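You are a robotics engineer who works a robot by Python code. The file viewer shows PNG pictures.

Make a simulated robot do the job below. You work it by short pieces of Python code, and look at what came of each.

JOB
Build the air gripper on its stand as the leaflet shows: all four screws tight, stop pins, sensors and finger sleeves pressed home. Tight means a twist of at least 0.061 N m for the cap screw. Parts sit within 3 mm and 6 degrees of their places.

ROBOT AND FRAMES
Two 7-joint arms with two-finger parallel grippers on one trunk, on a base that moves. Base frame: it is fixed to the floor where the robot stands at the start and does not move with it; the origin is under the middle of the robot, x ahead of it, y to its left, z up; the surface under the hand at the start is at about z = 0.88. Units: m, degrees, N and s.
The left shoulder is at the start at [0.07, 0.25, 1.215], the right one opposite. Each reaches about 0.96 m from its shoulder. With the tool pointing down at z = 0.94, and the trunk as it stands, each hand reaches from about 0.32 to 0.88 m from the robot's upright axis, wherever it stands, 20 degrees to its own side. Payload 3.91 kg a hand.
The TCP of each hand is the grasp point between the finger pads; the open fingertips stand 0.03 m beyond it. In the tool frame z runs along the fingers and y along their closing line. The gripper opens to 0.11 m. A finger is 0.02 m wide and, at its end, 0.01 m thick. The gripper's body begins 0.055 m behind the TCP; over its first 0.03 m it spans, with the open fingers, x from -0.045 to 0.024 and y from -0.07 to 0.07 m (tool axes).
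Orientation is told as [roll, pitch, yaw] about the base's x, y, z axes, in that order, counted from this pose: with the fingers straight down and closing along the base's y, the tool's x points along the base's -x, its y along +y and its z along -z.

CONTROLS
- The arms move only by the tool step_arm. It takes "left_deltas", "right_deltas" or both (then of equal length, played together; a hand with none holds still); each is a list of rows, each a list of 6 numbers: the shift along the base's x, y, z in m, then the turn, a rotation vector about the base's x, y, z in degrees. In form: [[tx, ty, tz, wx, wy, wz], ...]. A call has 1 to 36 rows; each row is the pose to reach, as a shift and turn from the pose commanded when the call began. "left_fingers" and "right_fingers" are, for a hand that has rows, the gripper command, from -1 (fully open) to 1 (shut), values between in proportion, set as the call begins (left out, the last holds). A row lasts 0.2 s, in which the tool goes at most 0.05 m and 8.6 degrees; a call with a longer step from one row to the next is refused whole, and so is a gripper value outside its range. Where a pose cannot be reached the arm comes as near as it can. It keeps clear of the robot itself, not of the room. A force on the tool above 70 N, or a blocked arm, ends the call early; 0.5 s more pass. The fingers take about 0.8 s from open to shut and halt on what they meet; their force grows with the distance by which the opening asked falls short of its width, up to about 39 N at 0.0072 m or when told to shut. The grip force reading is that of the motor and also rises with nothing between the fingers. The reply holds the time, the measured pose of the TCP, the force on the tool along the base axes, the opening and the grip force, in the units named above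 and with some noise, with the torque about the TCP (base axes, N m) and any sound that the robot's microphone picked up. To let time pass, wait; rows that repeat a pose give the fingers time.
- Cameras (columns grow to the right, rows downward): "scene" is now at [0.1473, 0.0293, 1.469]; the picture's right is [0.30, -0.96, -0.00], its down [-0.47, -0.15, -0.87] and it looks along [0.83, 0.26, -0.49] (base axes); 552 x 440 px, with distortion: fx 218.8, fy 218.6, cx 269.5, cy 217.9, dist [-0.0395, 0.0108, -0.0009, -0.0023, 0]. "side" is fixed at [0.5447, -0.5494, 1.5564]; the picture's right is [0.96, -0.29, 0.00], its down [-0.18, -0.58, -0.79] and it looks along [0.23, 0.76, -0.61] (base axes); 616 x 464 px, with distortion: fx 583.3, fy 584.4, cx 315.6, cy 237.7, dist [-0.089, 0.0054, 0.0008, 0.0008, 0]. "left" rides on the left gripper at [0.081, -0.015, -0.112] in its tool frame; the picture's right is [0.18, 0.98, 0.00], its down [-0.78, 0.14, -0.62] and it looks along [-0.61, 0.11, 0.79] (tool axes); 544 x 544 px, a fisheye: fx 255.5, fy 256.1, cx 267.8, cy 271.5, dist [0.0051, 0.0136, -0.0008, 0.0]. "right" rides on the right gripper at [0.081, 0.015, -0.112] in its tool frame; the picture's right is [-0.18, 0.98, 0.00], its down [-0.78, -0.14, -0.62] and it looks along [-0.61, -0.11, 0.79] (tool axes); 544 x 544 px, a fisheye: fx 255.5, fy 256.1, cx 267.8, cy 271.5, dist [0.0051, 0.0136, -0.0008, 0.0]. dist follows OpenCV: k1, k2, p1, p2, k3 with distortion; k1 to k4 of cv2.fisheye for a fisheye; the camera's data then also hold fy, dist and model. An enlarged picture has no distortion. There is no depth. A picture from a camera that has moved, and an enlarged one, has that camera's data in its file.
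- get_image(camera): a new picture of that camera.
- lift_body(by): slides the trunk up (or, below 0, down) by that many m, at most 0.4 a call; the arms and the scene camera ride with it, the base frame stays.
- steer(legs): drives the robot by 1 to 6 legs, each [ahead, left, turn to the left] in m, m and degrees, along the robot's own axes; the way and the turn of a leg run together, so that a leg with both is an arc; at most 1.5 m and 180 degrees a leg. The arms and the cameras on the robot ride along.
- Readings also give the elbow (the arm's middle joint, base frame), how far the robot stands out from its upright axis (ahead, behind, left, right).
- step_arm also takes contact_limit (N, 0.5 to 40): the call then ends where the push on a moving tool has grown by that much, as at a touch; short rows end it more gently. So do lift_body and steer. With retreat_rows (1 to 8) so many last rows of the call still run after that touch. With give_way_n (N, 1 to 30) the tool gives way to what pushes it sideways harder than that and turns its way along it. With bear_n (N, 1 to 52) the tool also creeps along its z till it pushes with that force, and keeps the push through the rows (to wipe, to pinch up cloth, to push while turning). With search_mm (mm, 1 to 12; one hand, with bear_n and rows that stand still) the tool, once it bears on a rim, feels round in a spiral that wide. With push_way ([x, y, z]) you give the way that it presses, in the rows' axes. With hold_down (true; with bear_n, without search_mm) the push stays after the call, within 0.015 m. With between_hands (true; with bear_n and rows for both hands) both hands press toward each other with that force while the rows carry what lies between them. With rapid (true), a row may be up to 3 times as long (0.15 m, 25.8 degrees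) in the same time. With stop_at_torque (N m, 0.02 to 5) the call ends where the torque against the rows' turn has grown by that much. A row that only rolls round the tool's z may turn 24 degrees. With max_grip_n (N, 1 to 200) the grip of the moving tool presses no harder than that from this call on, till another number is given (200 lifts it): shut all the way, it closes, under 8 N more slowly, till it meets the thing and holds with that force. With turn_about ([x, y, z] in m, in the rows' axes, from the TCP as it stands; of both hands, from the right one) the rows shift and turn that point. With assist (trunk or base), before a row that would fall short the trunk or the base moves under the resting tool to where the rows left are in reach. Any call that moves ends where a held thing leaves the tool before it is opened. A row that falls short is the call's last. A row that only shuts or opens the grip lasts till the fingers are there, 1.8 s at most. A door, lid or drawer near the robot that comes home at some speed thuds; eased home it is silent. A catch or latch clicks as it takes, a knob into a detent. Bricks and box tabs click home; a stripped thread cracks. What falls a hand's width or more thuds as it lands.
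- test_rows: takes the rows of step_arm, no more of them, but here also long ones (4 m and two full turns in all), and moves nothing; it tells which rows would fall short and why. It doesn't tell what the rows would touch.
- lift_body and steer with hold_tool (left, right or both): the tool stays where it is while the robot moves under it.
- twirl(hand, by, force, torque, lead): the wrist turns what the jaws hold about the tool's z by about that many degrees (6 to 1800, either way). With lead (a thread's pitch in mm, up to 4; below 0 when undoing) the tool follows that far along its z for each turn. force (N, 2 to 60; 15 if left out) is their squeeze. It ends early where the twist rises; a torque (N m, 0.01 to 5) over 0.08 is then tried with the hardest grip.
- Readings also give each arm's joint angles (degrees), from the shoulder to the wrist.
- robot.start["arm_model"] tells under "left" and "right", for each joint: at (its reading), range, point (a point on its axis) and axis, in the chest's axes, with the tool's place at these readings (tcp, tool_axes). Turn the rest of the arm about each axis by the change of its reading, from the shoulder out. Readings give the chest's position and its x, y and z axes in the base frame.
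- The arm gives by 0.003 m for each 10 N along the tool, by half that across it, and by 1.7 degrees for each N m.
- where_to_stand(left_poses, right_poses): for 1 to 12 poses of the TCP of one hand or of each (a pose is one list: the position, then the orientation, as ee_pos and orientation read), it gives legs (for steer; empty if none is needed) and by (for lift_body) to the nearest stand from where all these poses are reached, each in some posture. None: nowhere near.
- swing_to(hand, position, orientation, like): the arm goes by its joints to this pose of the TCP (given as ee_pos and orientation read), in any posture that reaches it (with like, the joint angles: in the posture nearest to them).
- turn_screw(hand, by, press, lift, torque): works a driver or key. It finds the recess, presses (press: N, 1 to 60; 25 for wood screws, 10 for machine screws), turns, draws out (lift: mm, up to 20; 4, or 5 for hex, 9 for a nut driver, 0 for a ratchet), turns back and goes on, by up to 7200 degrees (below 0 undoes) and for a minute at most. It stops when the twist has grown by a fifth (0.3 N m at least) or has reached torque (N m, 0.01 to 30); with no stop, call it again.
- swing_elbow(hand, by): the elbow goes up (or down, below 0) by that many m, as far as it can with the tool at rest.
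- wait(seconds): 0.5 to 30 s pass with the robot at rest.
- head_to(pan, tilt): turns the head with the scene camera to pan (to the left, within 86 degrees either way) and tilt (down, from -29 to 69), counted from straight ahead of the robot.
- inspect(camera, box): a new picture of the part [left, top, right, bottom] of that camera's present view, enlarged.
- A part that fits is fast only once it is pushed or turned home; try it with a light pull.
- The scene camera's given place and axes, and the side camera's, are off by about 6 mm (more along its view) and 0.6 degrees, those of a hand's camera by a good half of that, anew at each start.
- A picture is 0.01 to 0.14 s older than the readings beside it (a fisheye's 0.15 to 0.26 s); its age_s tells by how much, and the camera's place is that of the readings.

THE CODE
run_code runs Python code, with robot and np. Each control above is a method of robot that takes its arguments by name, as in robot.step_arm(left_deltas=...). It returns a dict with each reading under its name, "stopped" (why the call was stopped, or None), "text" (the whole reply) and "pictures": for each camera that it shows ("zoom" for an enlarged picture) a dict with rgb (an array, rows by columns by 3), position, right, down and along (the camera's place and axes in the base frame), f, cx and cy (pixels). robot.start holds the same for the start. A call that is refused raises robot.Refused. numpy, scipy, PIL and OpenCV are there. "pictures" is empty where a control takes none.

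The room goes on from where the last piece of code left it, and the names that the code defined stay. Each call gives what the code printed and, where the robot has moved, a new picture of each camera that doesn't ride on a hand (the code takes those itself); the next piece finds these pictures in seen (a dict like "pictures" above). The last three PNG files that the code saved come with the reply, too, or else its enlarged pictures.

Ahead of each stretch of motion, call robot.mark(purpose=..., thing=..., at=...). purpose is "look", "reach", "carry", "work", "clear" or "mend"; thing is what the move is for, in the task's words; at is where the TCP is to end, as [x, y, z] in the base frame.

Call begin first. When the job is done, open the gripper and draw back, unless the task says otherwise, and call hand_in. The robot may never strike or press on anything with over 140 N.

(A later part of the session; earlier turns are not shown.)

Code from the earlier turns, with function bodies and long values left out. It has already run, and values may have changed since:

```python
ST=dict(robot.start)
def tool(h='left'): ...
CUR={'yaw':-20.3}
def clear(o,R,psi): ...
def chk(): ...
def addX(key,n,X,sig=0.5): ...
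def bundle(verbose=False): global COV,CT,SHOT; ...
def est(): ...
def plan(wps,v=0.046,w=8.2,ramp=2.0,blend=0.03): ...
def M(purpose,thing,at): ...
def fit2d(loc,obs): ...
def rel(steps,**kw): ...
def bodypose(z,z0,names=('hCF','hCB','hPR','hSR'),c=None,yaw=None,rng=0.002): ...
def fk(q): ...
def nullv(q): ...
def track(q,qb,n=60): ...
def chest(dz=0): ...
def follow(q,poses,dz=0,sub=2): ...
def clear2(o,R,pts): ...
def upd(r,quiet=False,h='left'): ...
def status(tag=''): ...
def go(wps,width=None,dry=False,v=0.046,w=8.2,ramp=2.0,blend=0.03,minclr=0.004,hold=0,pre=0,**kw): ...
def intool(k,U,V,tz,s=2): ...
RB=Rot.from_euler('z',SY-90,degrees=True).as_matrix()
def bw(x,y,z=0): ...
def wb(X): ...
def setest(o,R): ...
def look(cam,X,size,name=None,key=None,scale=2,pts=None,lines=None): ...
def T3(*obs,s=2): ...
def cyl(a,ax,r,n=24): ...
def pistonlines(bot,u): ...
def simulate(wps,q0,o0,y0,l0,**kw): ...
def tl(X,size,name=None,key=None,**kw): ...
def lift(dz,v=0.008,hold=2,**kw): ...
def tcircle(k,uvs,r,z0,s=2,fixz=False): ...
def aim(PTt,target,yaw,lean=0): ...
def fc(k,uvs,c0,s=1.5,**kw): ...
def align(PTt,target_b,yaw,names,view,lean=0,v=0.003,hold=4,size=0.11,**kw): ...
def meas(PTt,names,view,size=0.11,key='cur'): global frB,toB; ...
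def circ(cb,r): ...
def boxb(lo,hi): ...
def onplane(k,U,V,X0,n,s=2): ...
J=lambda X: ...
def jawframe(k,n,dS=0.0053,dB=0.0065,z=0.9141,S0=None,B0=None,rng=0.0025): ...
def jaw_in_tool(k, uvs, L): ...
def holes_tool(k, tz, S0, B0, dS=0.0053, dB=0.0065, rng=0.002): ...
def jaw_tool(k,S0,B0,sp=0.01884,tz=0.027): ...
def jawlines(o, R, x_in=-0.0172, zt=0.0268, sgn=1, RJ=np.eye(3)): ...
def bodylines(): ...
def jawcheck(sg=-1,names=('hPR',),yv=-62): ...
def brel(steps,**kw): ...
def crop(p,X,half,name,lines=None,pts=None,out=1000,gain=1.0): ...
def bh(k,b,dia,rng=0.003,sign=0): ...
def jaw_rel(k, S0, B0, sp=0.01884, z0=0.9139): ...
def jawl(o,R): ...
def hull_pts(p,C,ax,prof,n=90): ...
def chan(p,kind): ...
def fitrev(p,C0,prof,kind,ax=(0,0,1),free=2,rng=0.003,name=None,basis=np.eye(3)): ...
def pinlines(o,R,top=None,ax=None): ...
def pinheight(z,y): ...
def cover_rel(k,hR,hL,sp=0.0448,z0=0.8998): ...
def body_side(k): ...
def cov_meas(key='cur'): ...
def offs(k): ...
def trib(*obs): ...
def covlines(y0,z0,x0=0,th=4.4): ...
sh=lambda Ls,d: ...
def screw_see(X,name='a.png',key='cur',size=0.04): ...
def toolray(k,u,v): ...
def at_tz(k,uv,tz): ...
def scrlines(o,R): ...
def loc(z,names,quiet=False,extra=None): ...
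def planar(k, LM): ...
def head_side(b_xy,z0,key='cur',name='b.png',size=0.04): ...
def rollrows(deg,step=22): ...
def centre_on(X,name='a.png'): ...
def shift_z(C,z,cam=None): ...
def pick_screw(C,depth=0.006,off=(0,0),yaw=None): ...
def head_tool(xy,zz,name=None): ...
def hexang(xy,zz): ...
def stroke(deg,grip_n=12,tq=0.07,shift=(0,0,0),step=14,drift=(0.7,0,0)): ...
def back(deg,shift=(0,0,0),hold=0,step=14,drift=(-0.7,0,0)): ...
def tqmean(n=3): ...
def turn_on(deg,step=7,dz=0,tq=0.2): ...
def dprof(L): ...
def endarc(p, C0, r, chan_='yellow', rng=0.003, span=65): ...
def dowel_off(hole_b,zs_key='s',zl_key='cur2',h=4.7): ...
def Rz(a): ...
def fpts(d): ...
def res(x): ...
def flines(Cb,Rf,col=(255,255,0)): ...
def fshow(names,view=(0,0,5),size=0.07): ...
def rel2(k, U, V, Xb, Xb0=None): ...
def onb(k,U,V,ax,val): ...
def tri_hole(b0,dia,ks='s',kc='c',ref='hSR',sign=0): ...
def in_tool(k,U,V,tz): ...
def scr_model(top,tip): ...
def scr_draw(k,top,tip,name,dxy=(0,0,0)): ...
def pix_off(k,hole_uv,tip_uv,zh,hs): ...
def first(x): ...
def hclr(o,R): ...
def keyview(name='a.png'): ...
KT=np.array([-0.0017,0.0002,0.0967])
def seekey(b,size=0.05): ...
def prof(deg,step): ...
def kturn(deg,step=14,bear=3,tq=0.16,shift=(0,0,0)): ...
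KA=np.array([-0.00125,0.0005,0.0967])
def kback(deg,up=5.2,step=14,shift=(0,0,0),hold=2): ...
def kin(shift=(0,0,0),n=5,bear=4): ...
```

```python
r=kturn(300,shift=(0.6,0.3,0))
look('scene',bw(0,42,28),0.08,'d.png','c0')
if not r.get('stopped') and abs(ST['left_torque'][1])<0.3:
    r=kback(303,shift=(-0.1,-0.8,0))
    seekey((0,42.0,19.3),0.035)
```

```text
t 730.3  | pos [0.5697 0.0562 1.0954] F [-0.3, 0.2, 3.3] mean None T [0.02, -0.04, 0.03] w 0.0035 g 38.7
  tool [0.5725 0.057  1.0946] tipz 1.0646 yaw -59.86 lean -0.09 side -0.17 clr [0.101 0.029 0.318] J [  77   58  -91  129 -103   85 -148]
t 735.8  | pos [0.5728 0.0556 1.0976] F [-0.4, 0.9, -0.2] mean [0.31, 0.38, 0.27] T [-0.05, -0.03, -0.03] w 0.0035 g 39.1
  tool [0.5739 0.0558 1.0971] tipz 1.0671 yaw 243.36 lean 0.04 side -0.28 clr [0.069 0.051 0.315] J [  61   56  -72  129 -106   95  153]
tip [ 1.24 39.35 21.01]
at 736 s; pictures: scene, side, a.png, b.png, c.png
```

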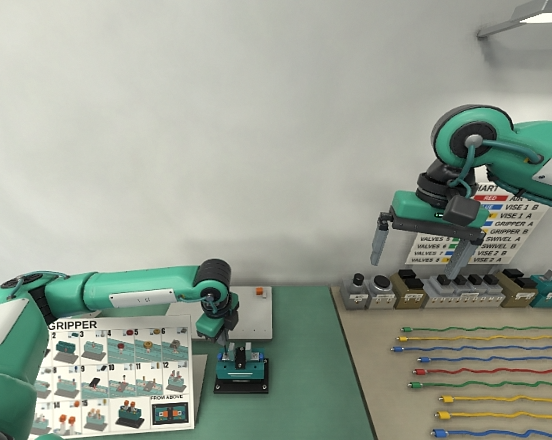

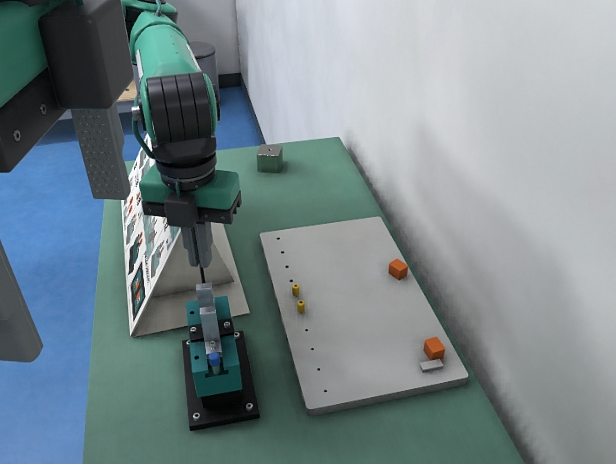

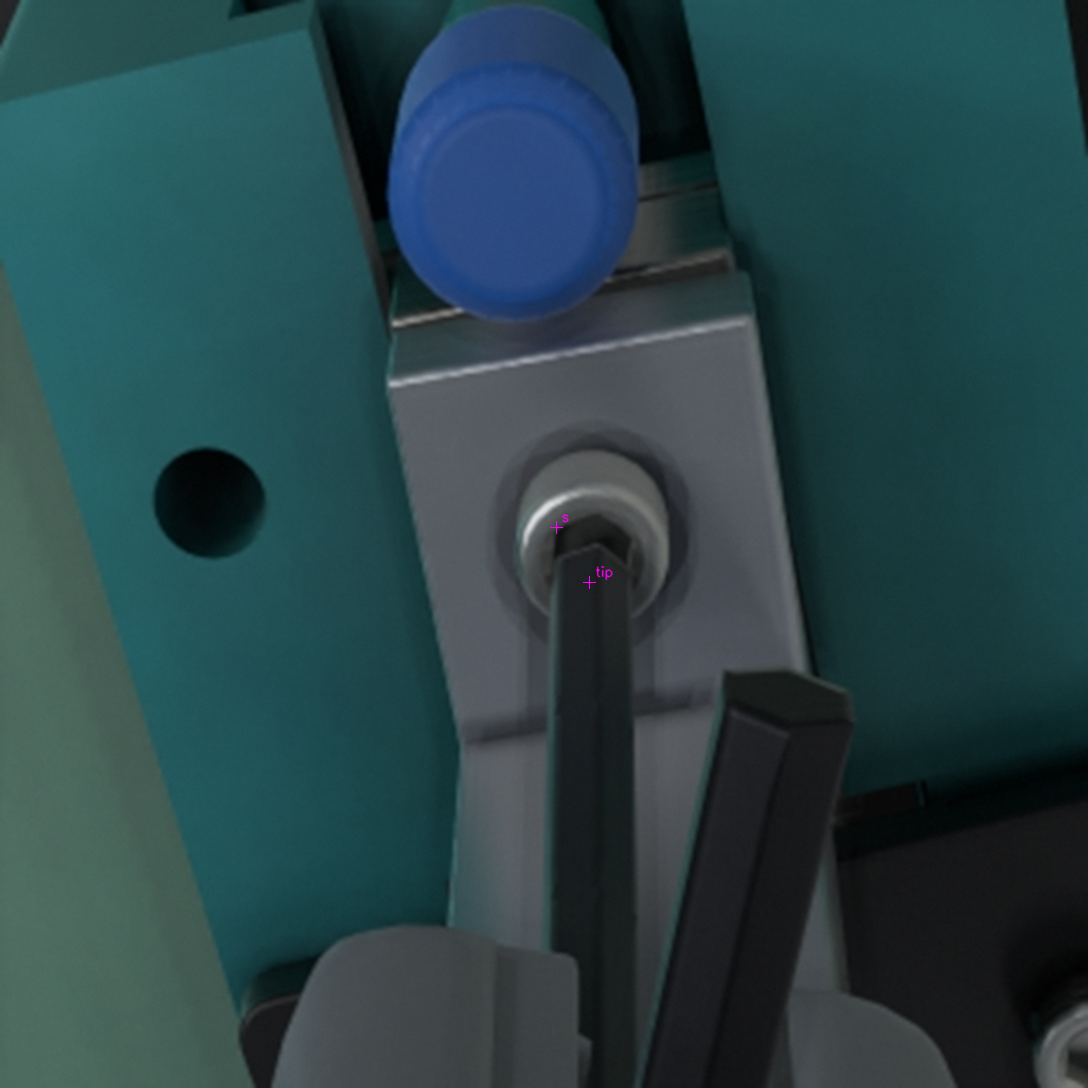

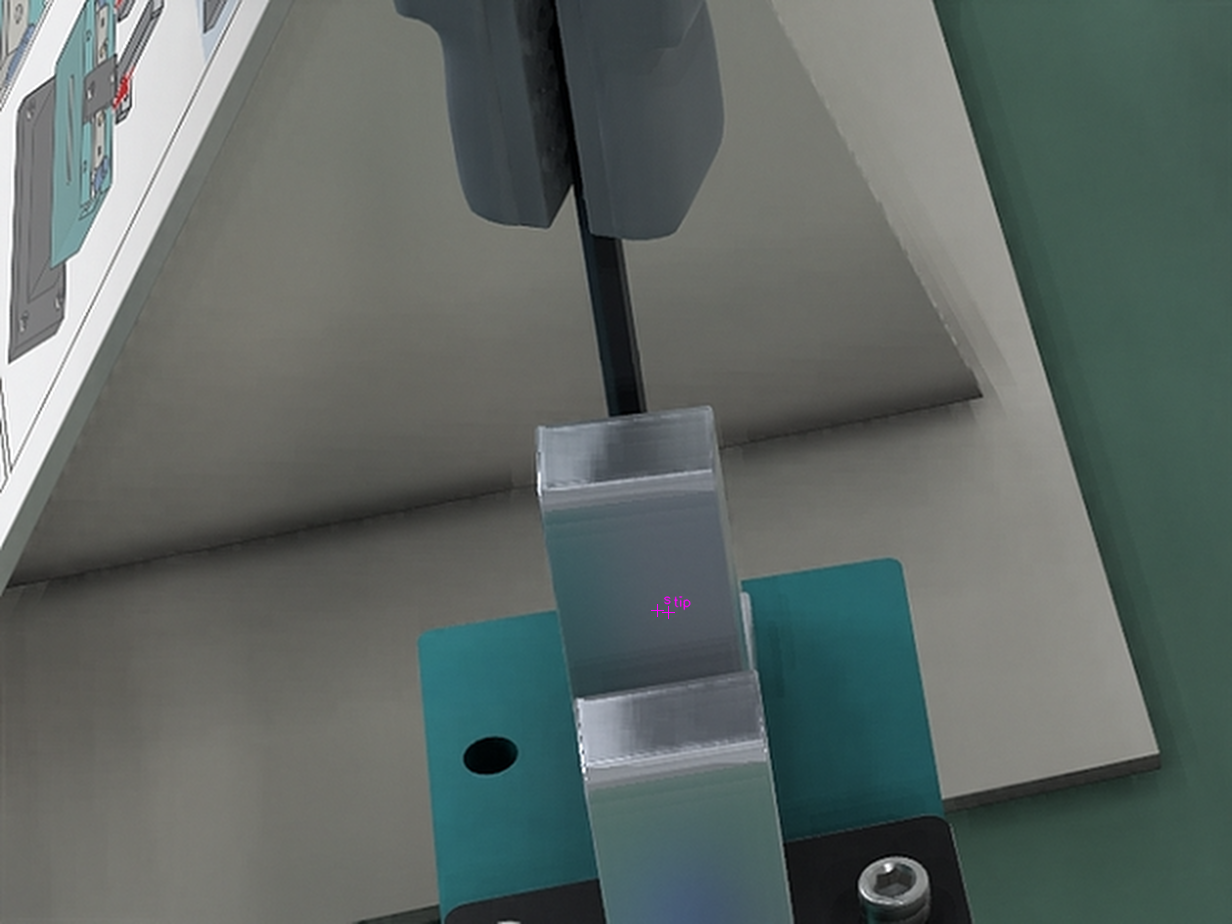

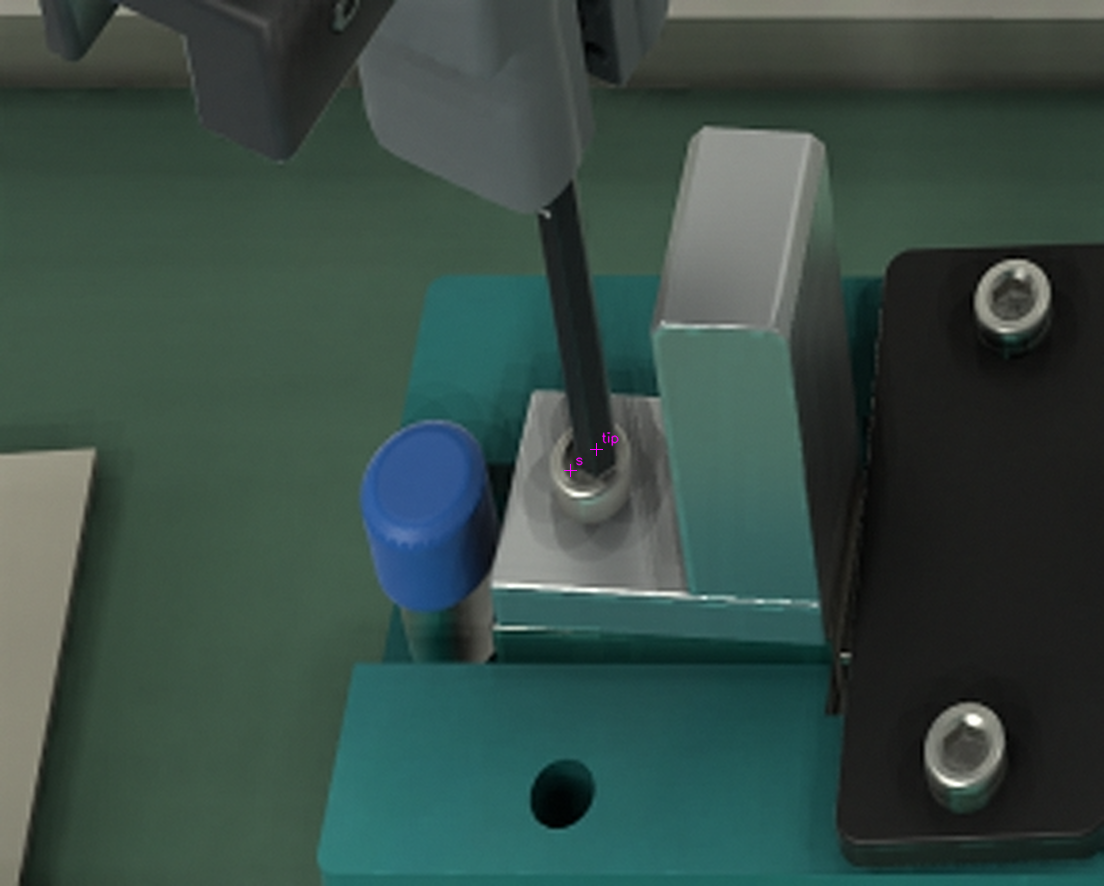

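```python
print(ST['left_elbow'])
r=upd(robot.swing_elbow(hand='left',by=0.16)); status(); print(ST['left_elbow'])
seekey((0,42.0,19.3),0.035)
```

```text
[0.5453, 0.4279, 1.2667]
t 737.6  | pos [0.5722 0.0548 1.0986] F [-0.6, 0.6, -0.7] mean None T [0.02, 0.02, -0.02] w 0.0035 g 38.8
  tool [0.5732 0.0544 1.0987] tipz 1.0687 yaw 243.80 lean 0.02 side -0.29 clr [0.117 0.052 0.316] J [ 105   53 -123  129  -96   68  158]
[0.5759, 0.3998, 1.4298]
tip [ 0.61 37.93 22.58]
at 738 s; pictures: scene, side, a.png, b.png, c.png
```

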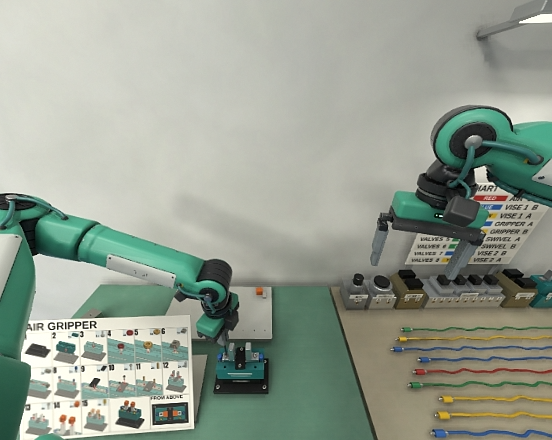

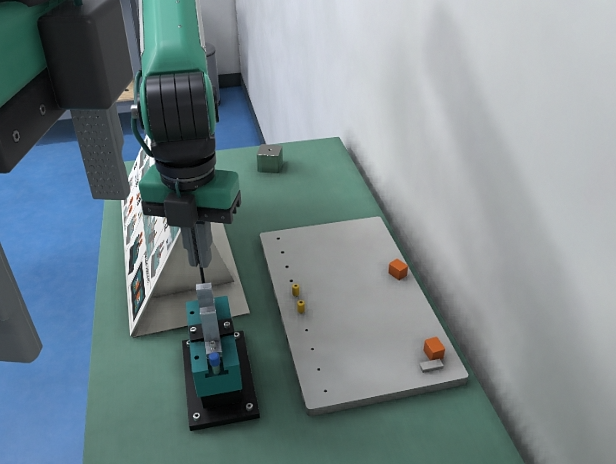

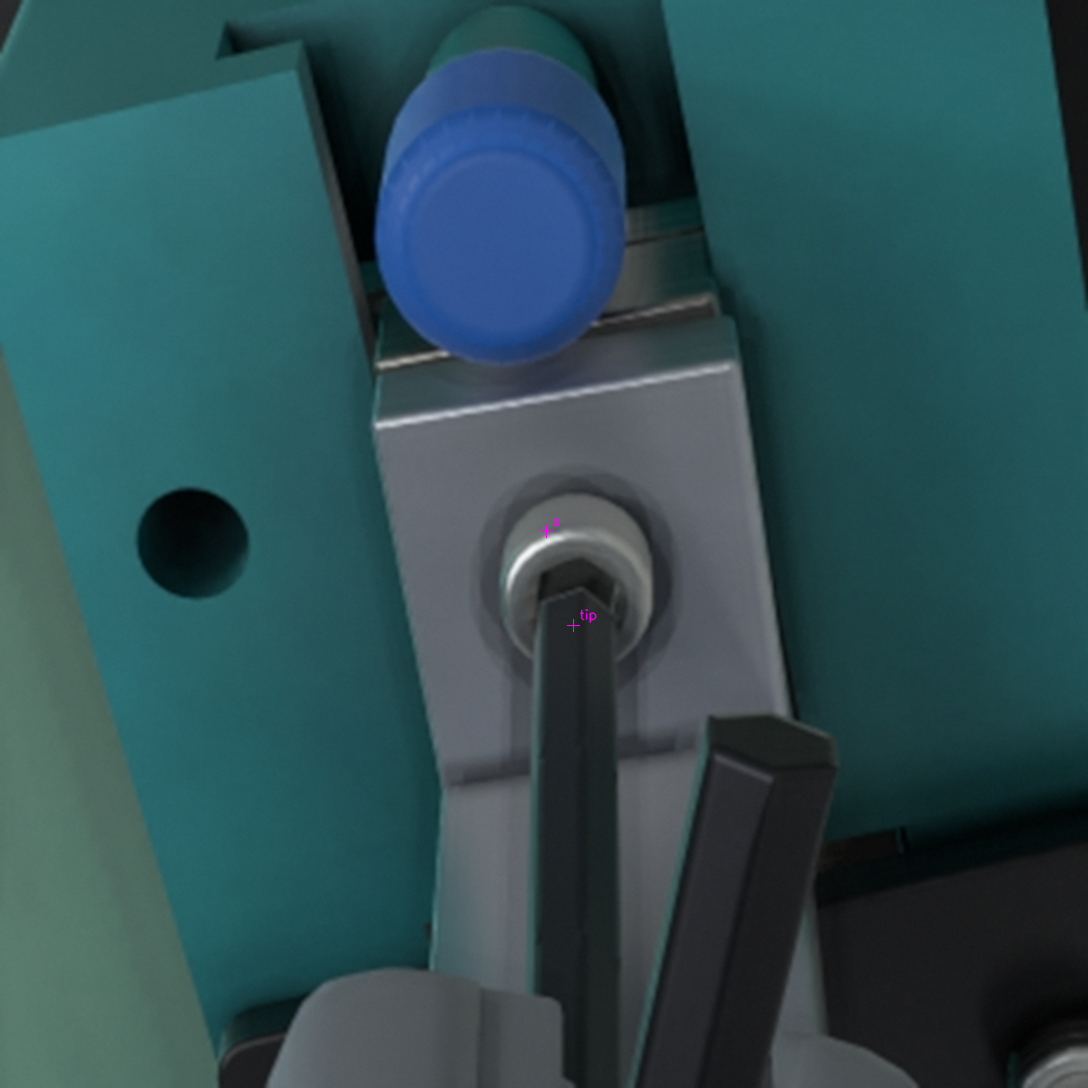

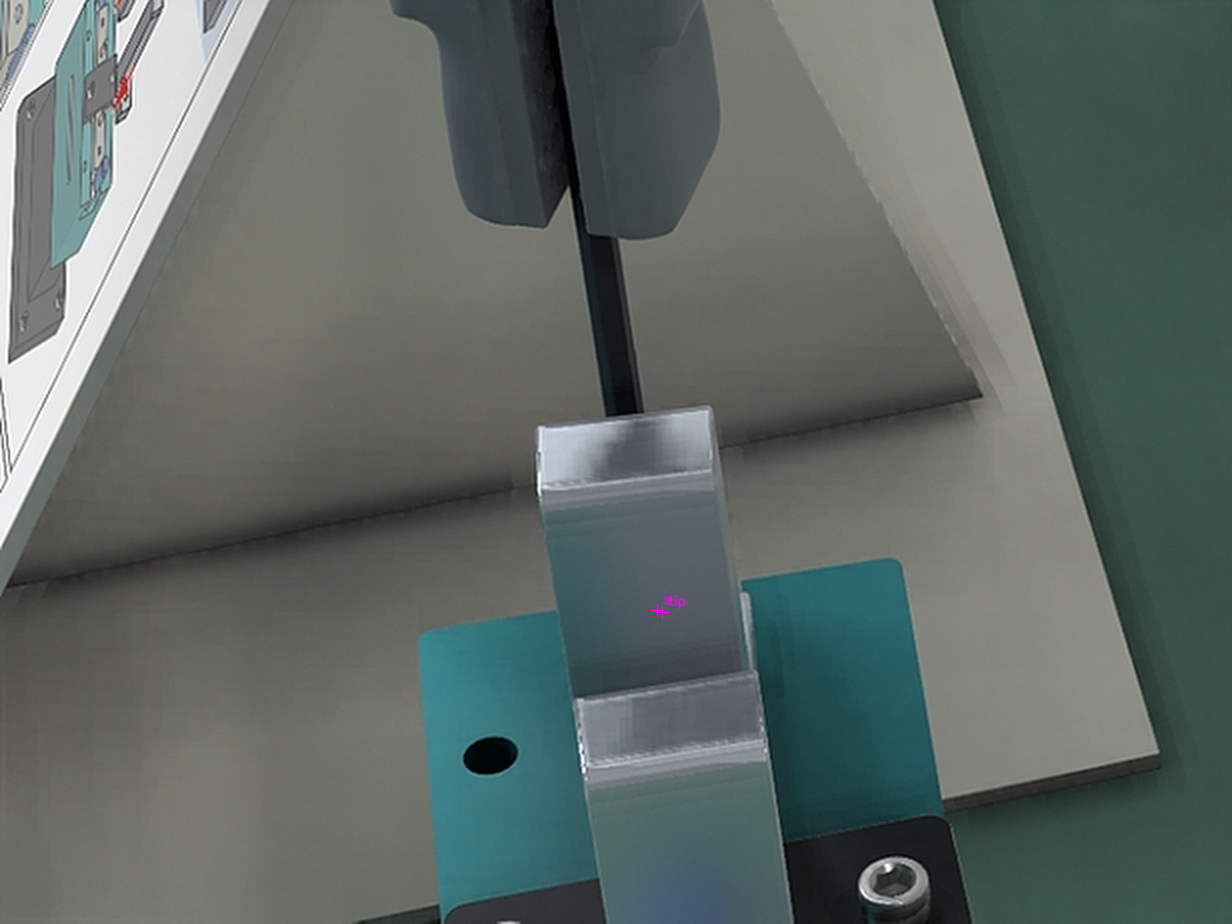

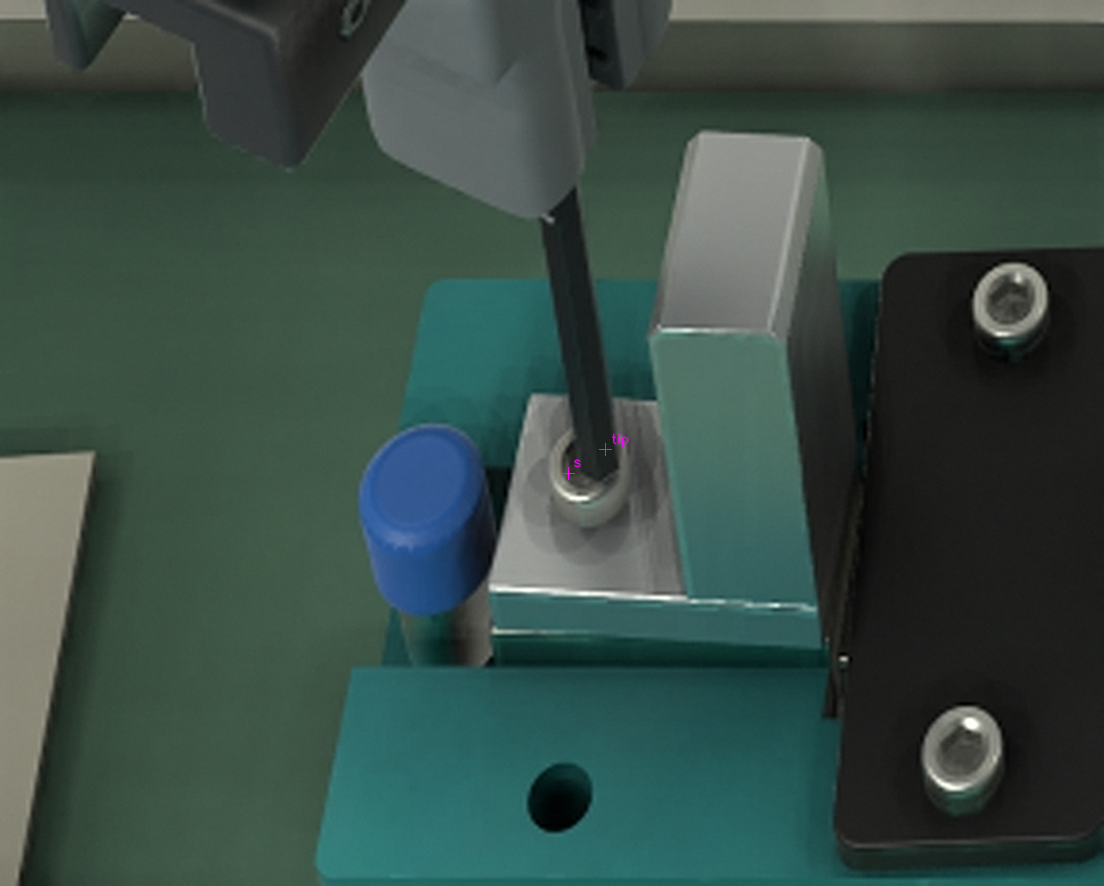

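```python
print(pix_off('cur',(576,602),(574,624),19.3,[1,2,3]))
print(pix_off('c',(589,466),(599,462),19.3,[1,2,3]))
kin((0.0,0.8,-0.3))
seekey((0,41.5,19.3),0.035)
```

```text
[(1, array([-0.28, -0.78])), (2, array([-0.19, -0.4 ])), (3, array([-0.1 , -0.01]))]
[(1, array([-0.13, -1.16])), (2, array([-0.67, -1.34])), (3, array([-1.2 , -1.51]))]
t 739.4  | pos [0.5711 0.0569 1.0949] F [0.1, 0.6, 4.1] mean [-0.29, 0.08, 0.94] T [0.01, 0.04, 0.01] w 0.0035 g 38.2
  tool [0.5732 0.0562 1.0956] tipz 1.0656 yaw 243.75 lean -0.02 side -0.23 clr [0.113 0.05  0.316] J [ 104   53 -123  129  -97   68  158]
sank [-1.1  2.1 -3.7]
tip [ 0.61 39.77 19.54]
at 739 s; pictures: scene, side, a.png, b.png, c.png
```

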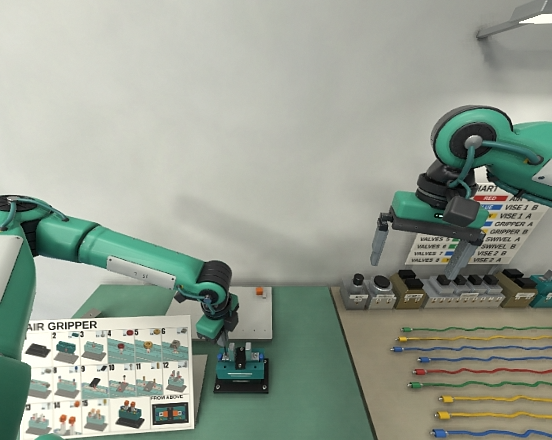

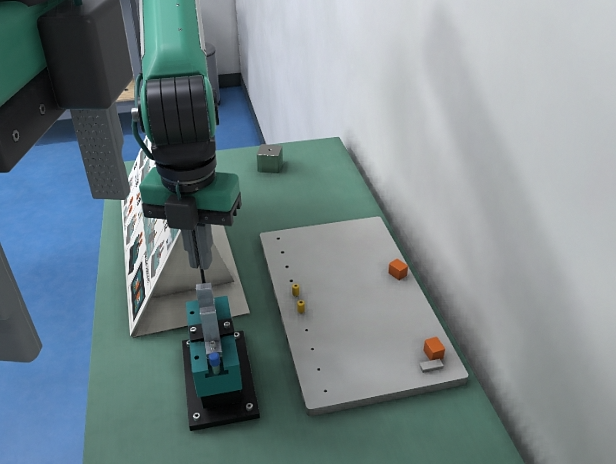

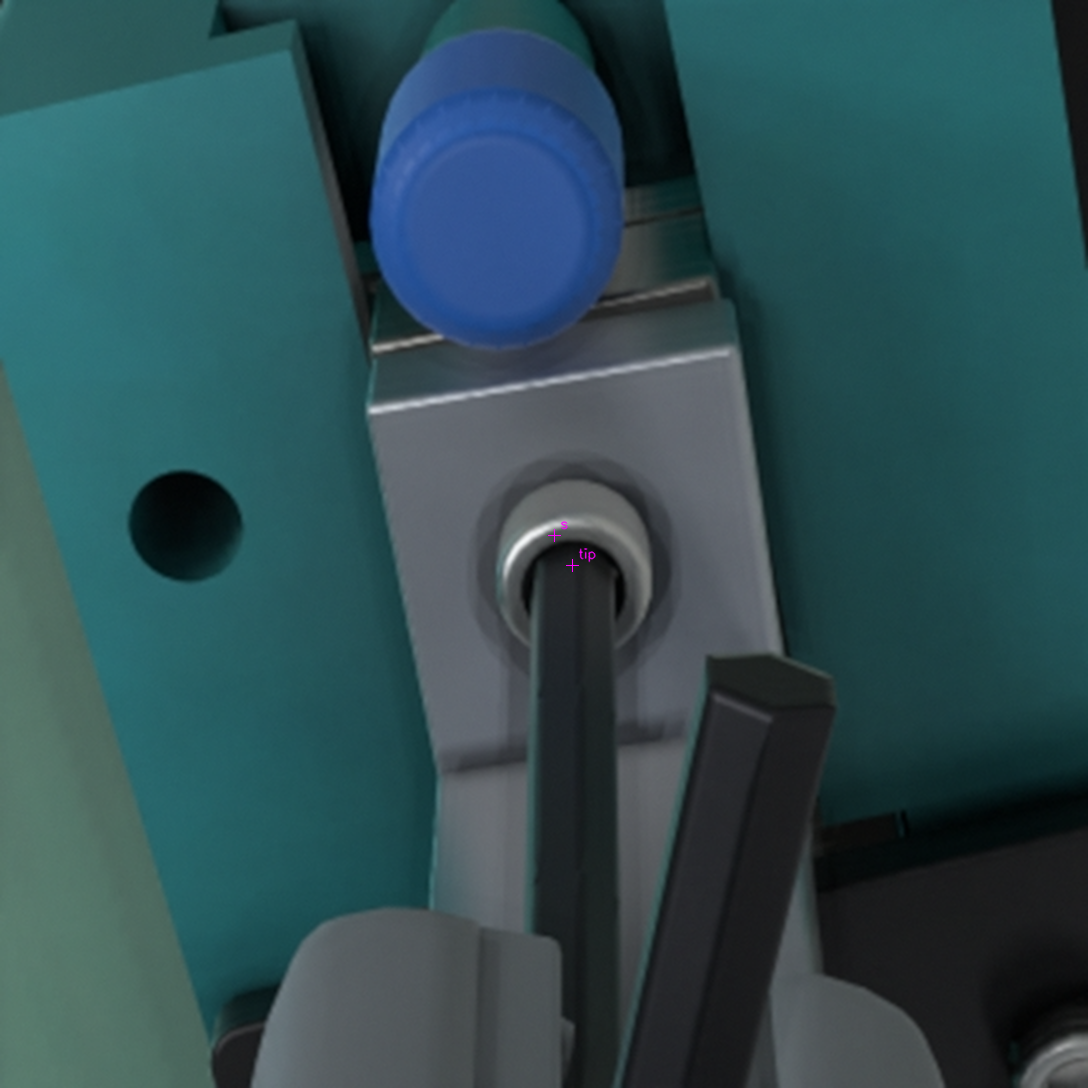

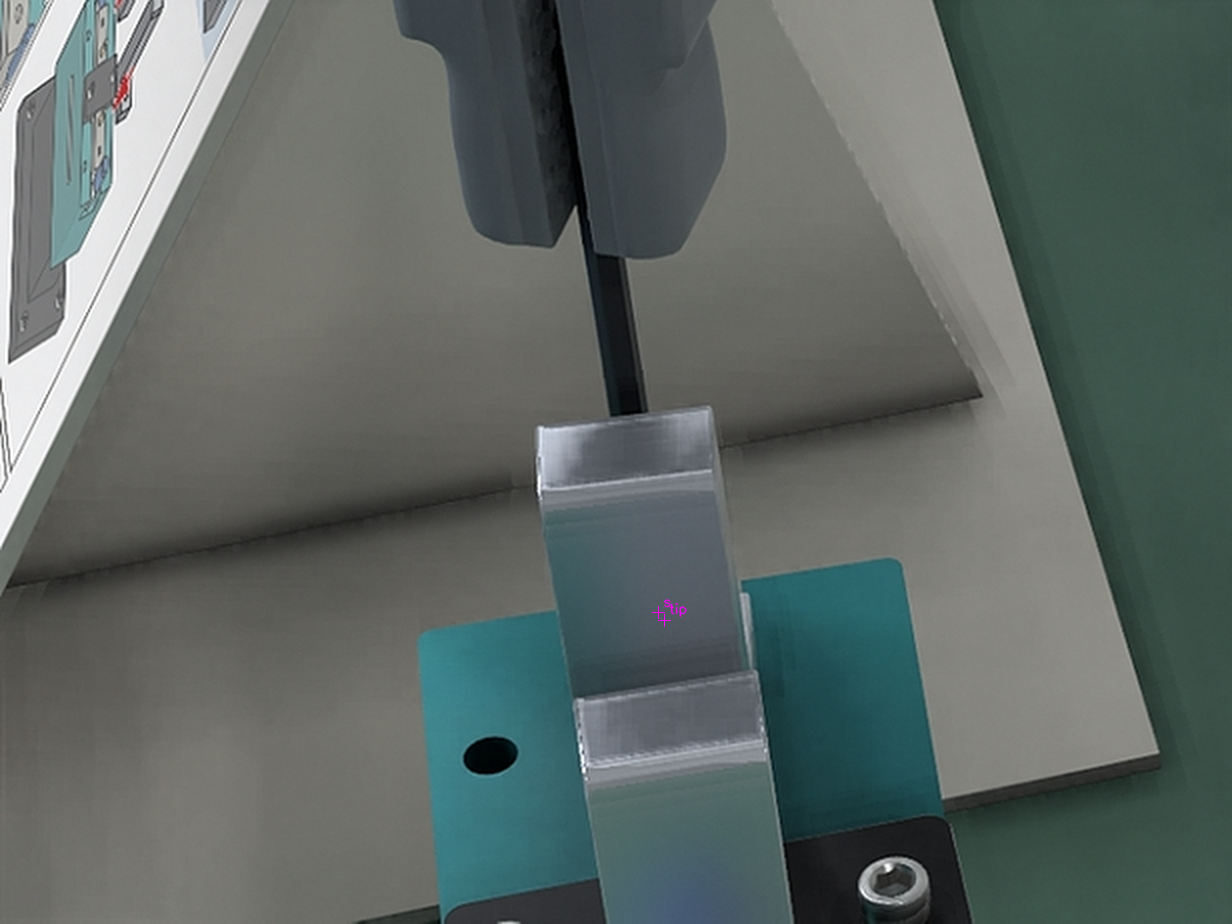

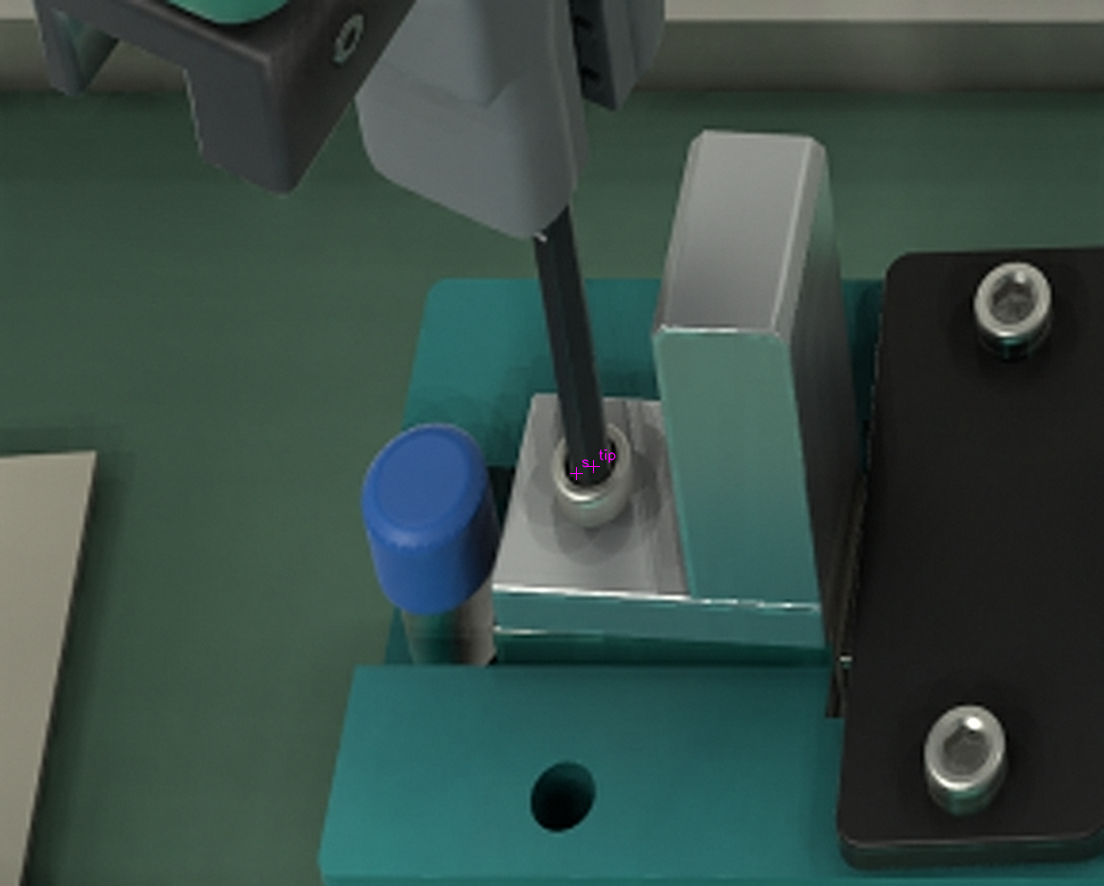

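```python
r=kturn(303,shift=(0.0,0.3,0))
look('scene',bw(0,42,28),0.08,'d.png','c0')
if not r.get('stopped') and abs(ST['left_torque'][1])<0.3:
    r=kback(303,shift=(-0.1,-0.3,0))
    seekey((0,41.5,18.7),0.035)
```

```text
t 744.5  | pos [0.5706 0.056  1.0947] F [-0.1, -0.6, 2.9] mean None T [-0.05, 0.01, 0.0] w 0.0035 g 38.6
  tool [0.5712 0.0564 1.0942] tipz 1.0642 yaw -59.59 lean -0.20 side -0.20 clr [0.112 0.028 0.319] J [ 103   54 -122  129  -97   69 -145]
t 749.9  | pos [0.5712 0.0555 1.0984] F [0.4, -0.1, -0.9] mean [-0.29, -0.24, 0.11] T [0.0, 0.01, -0.03] w 0.0035 g 38.7
  tool [0.5728 0.0563 1.0987] tipz 1.0687 yaw 243.68 lean 0.03 side -0.22 clr [0.112 0.051 0.316] J [  93   56 -110  129  -99   76  157]
tip [ 0.25 39.69 22.62]
at 750 s; pictures: scene, side, a.png, b.png, c.png
```

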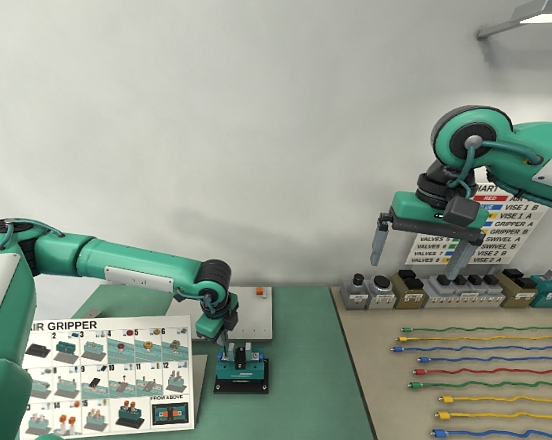

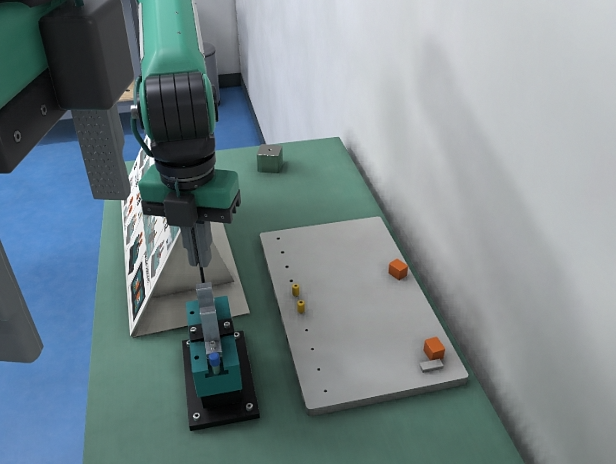

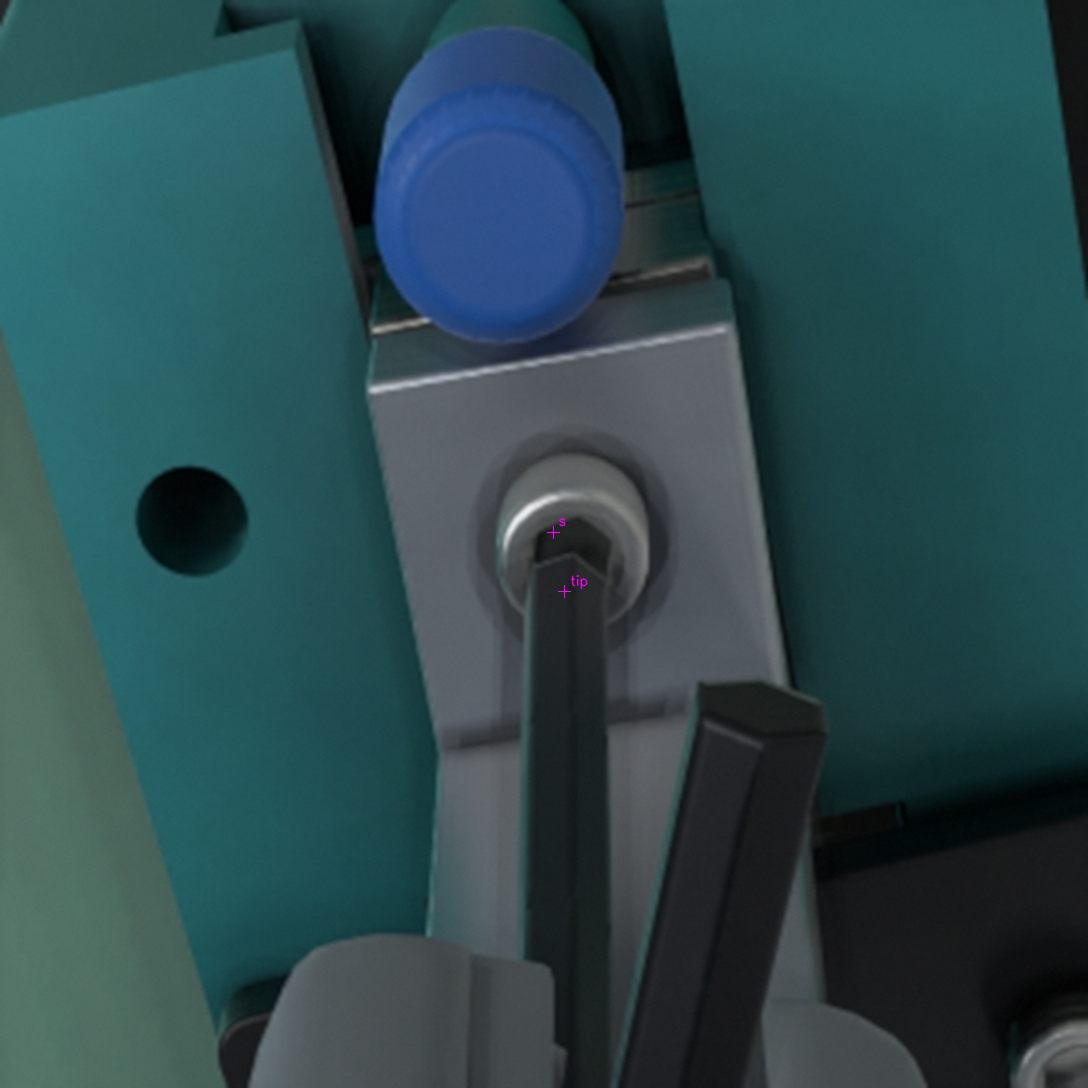

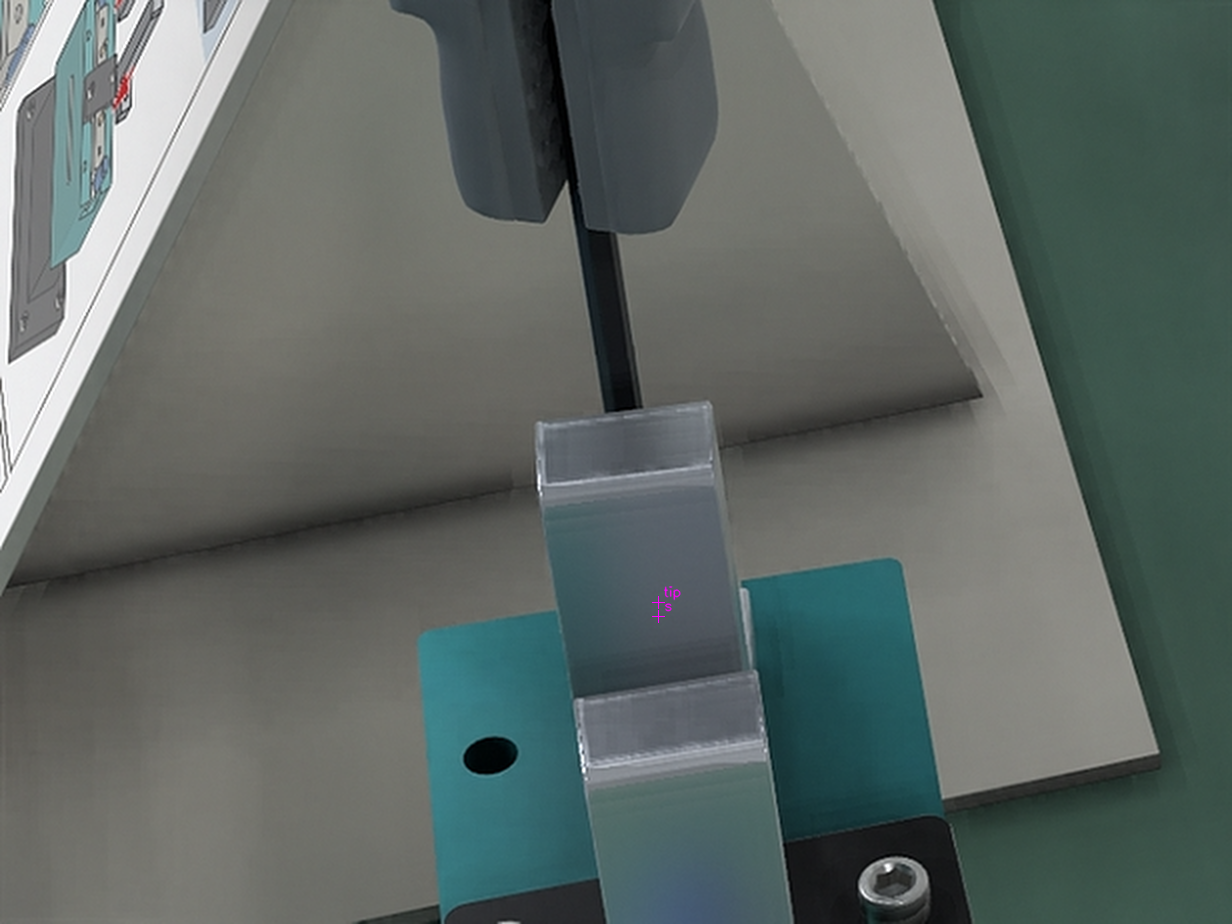

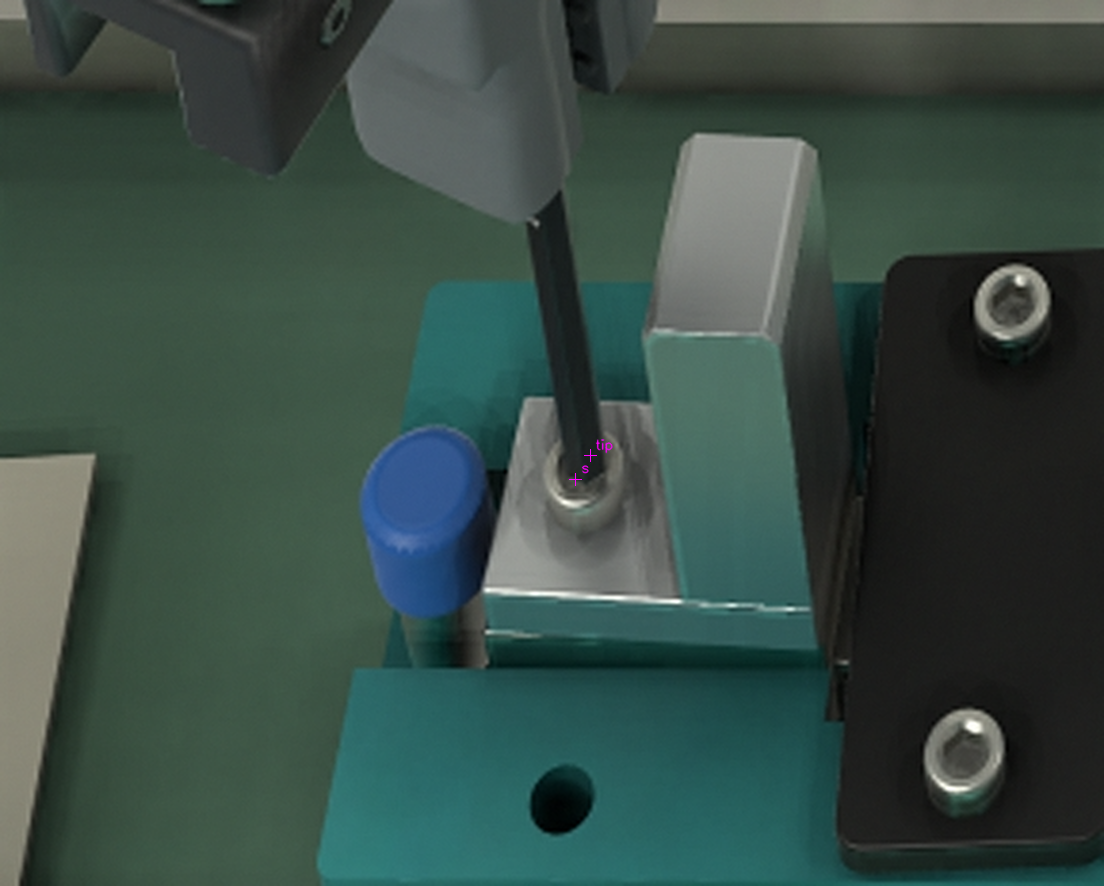

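```python
print(pix_off('cur',(574,561),(565,590),18.7,[2,3,4]))
print(pix_off('c',(584,474),(585,464),18.7,[2,3,4]))
def seated(b=(0,41.5,18.5),name=None):
    # ring centre in the tool frame, on the plane 2.6 mm behind the key's tip
    o,R=tool(); T=o+R@KT; z=look('left',T,0.035,name,'cur',pts={'tip':T}); return z
kin((0.4,0.1,-0.6))
seekey((0,41.5,18.7),0.035)
```

```text
[(2, array([-0.64, -0.69])), (3, array([-0.55, -0.31])), (4, array([-0.47,  0.08]))]
[(2, array([-0.07, -0.29])), (3, array([-0.6 , -0.47])), (4, array([-1.14, -0.65]))]
t 751.6  | pos [0.5738 0.058  1.0952] F [-0.9, 0.1, 5.0] mean [-0.35, 0.2, 0.6] T [0.05, 0.07, 0.01] w 0.0035 g 39.3
  tool [0.5738 0.0575 1.0942] tipz 1.0642 yaw 243.55 lean 0.11 side -0.23 clr [0.108 0.049 0.315] J [  93   56 -110  129 -100   76  157]
sank [ 2.6  2.5 -3.2]
tip [ 1.13 40.87 18.13]
at 752 s; pictures: scene, side, a.png, b.png, c.png
```

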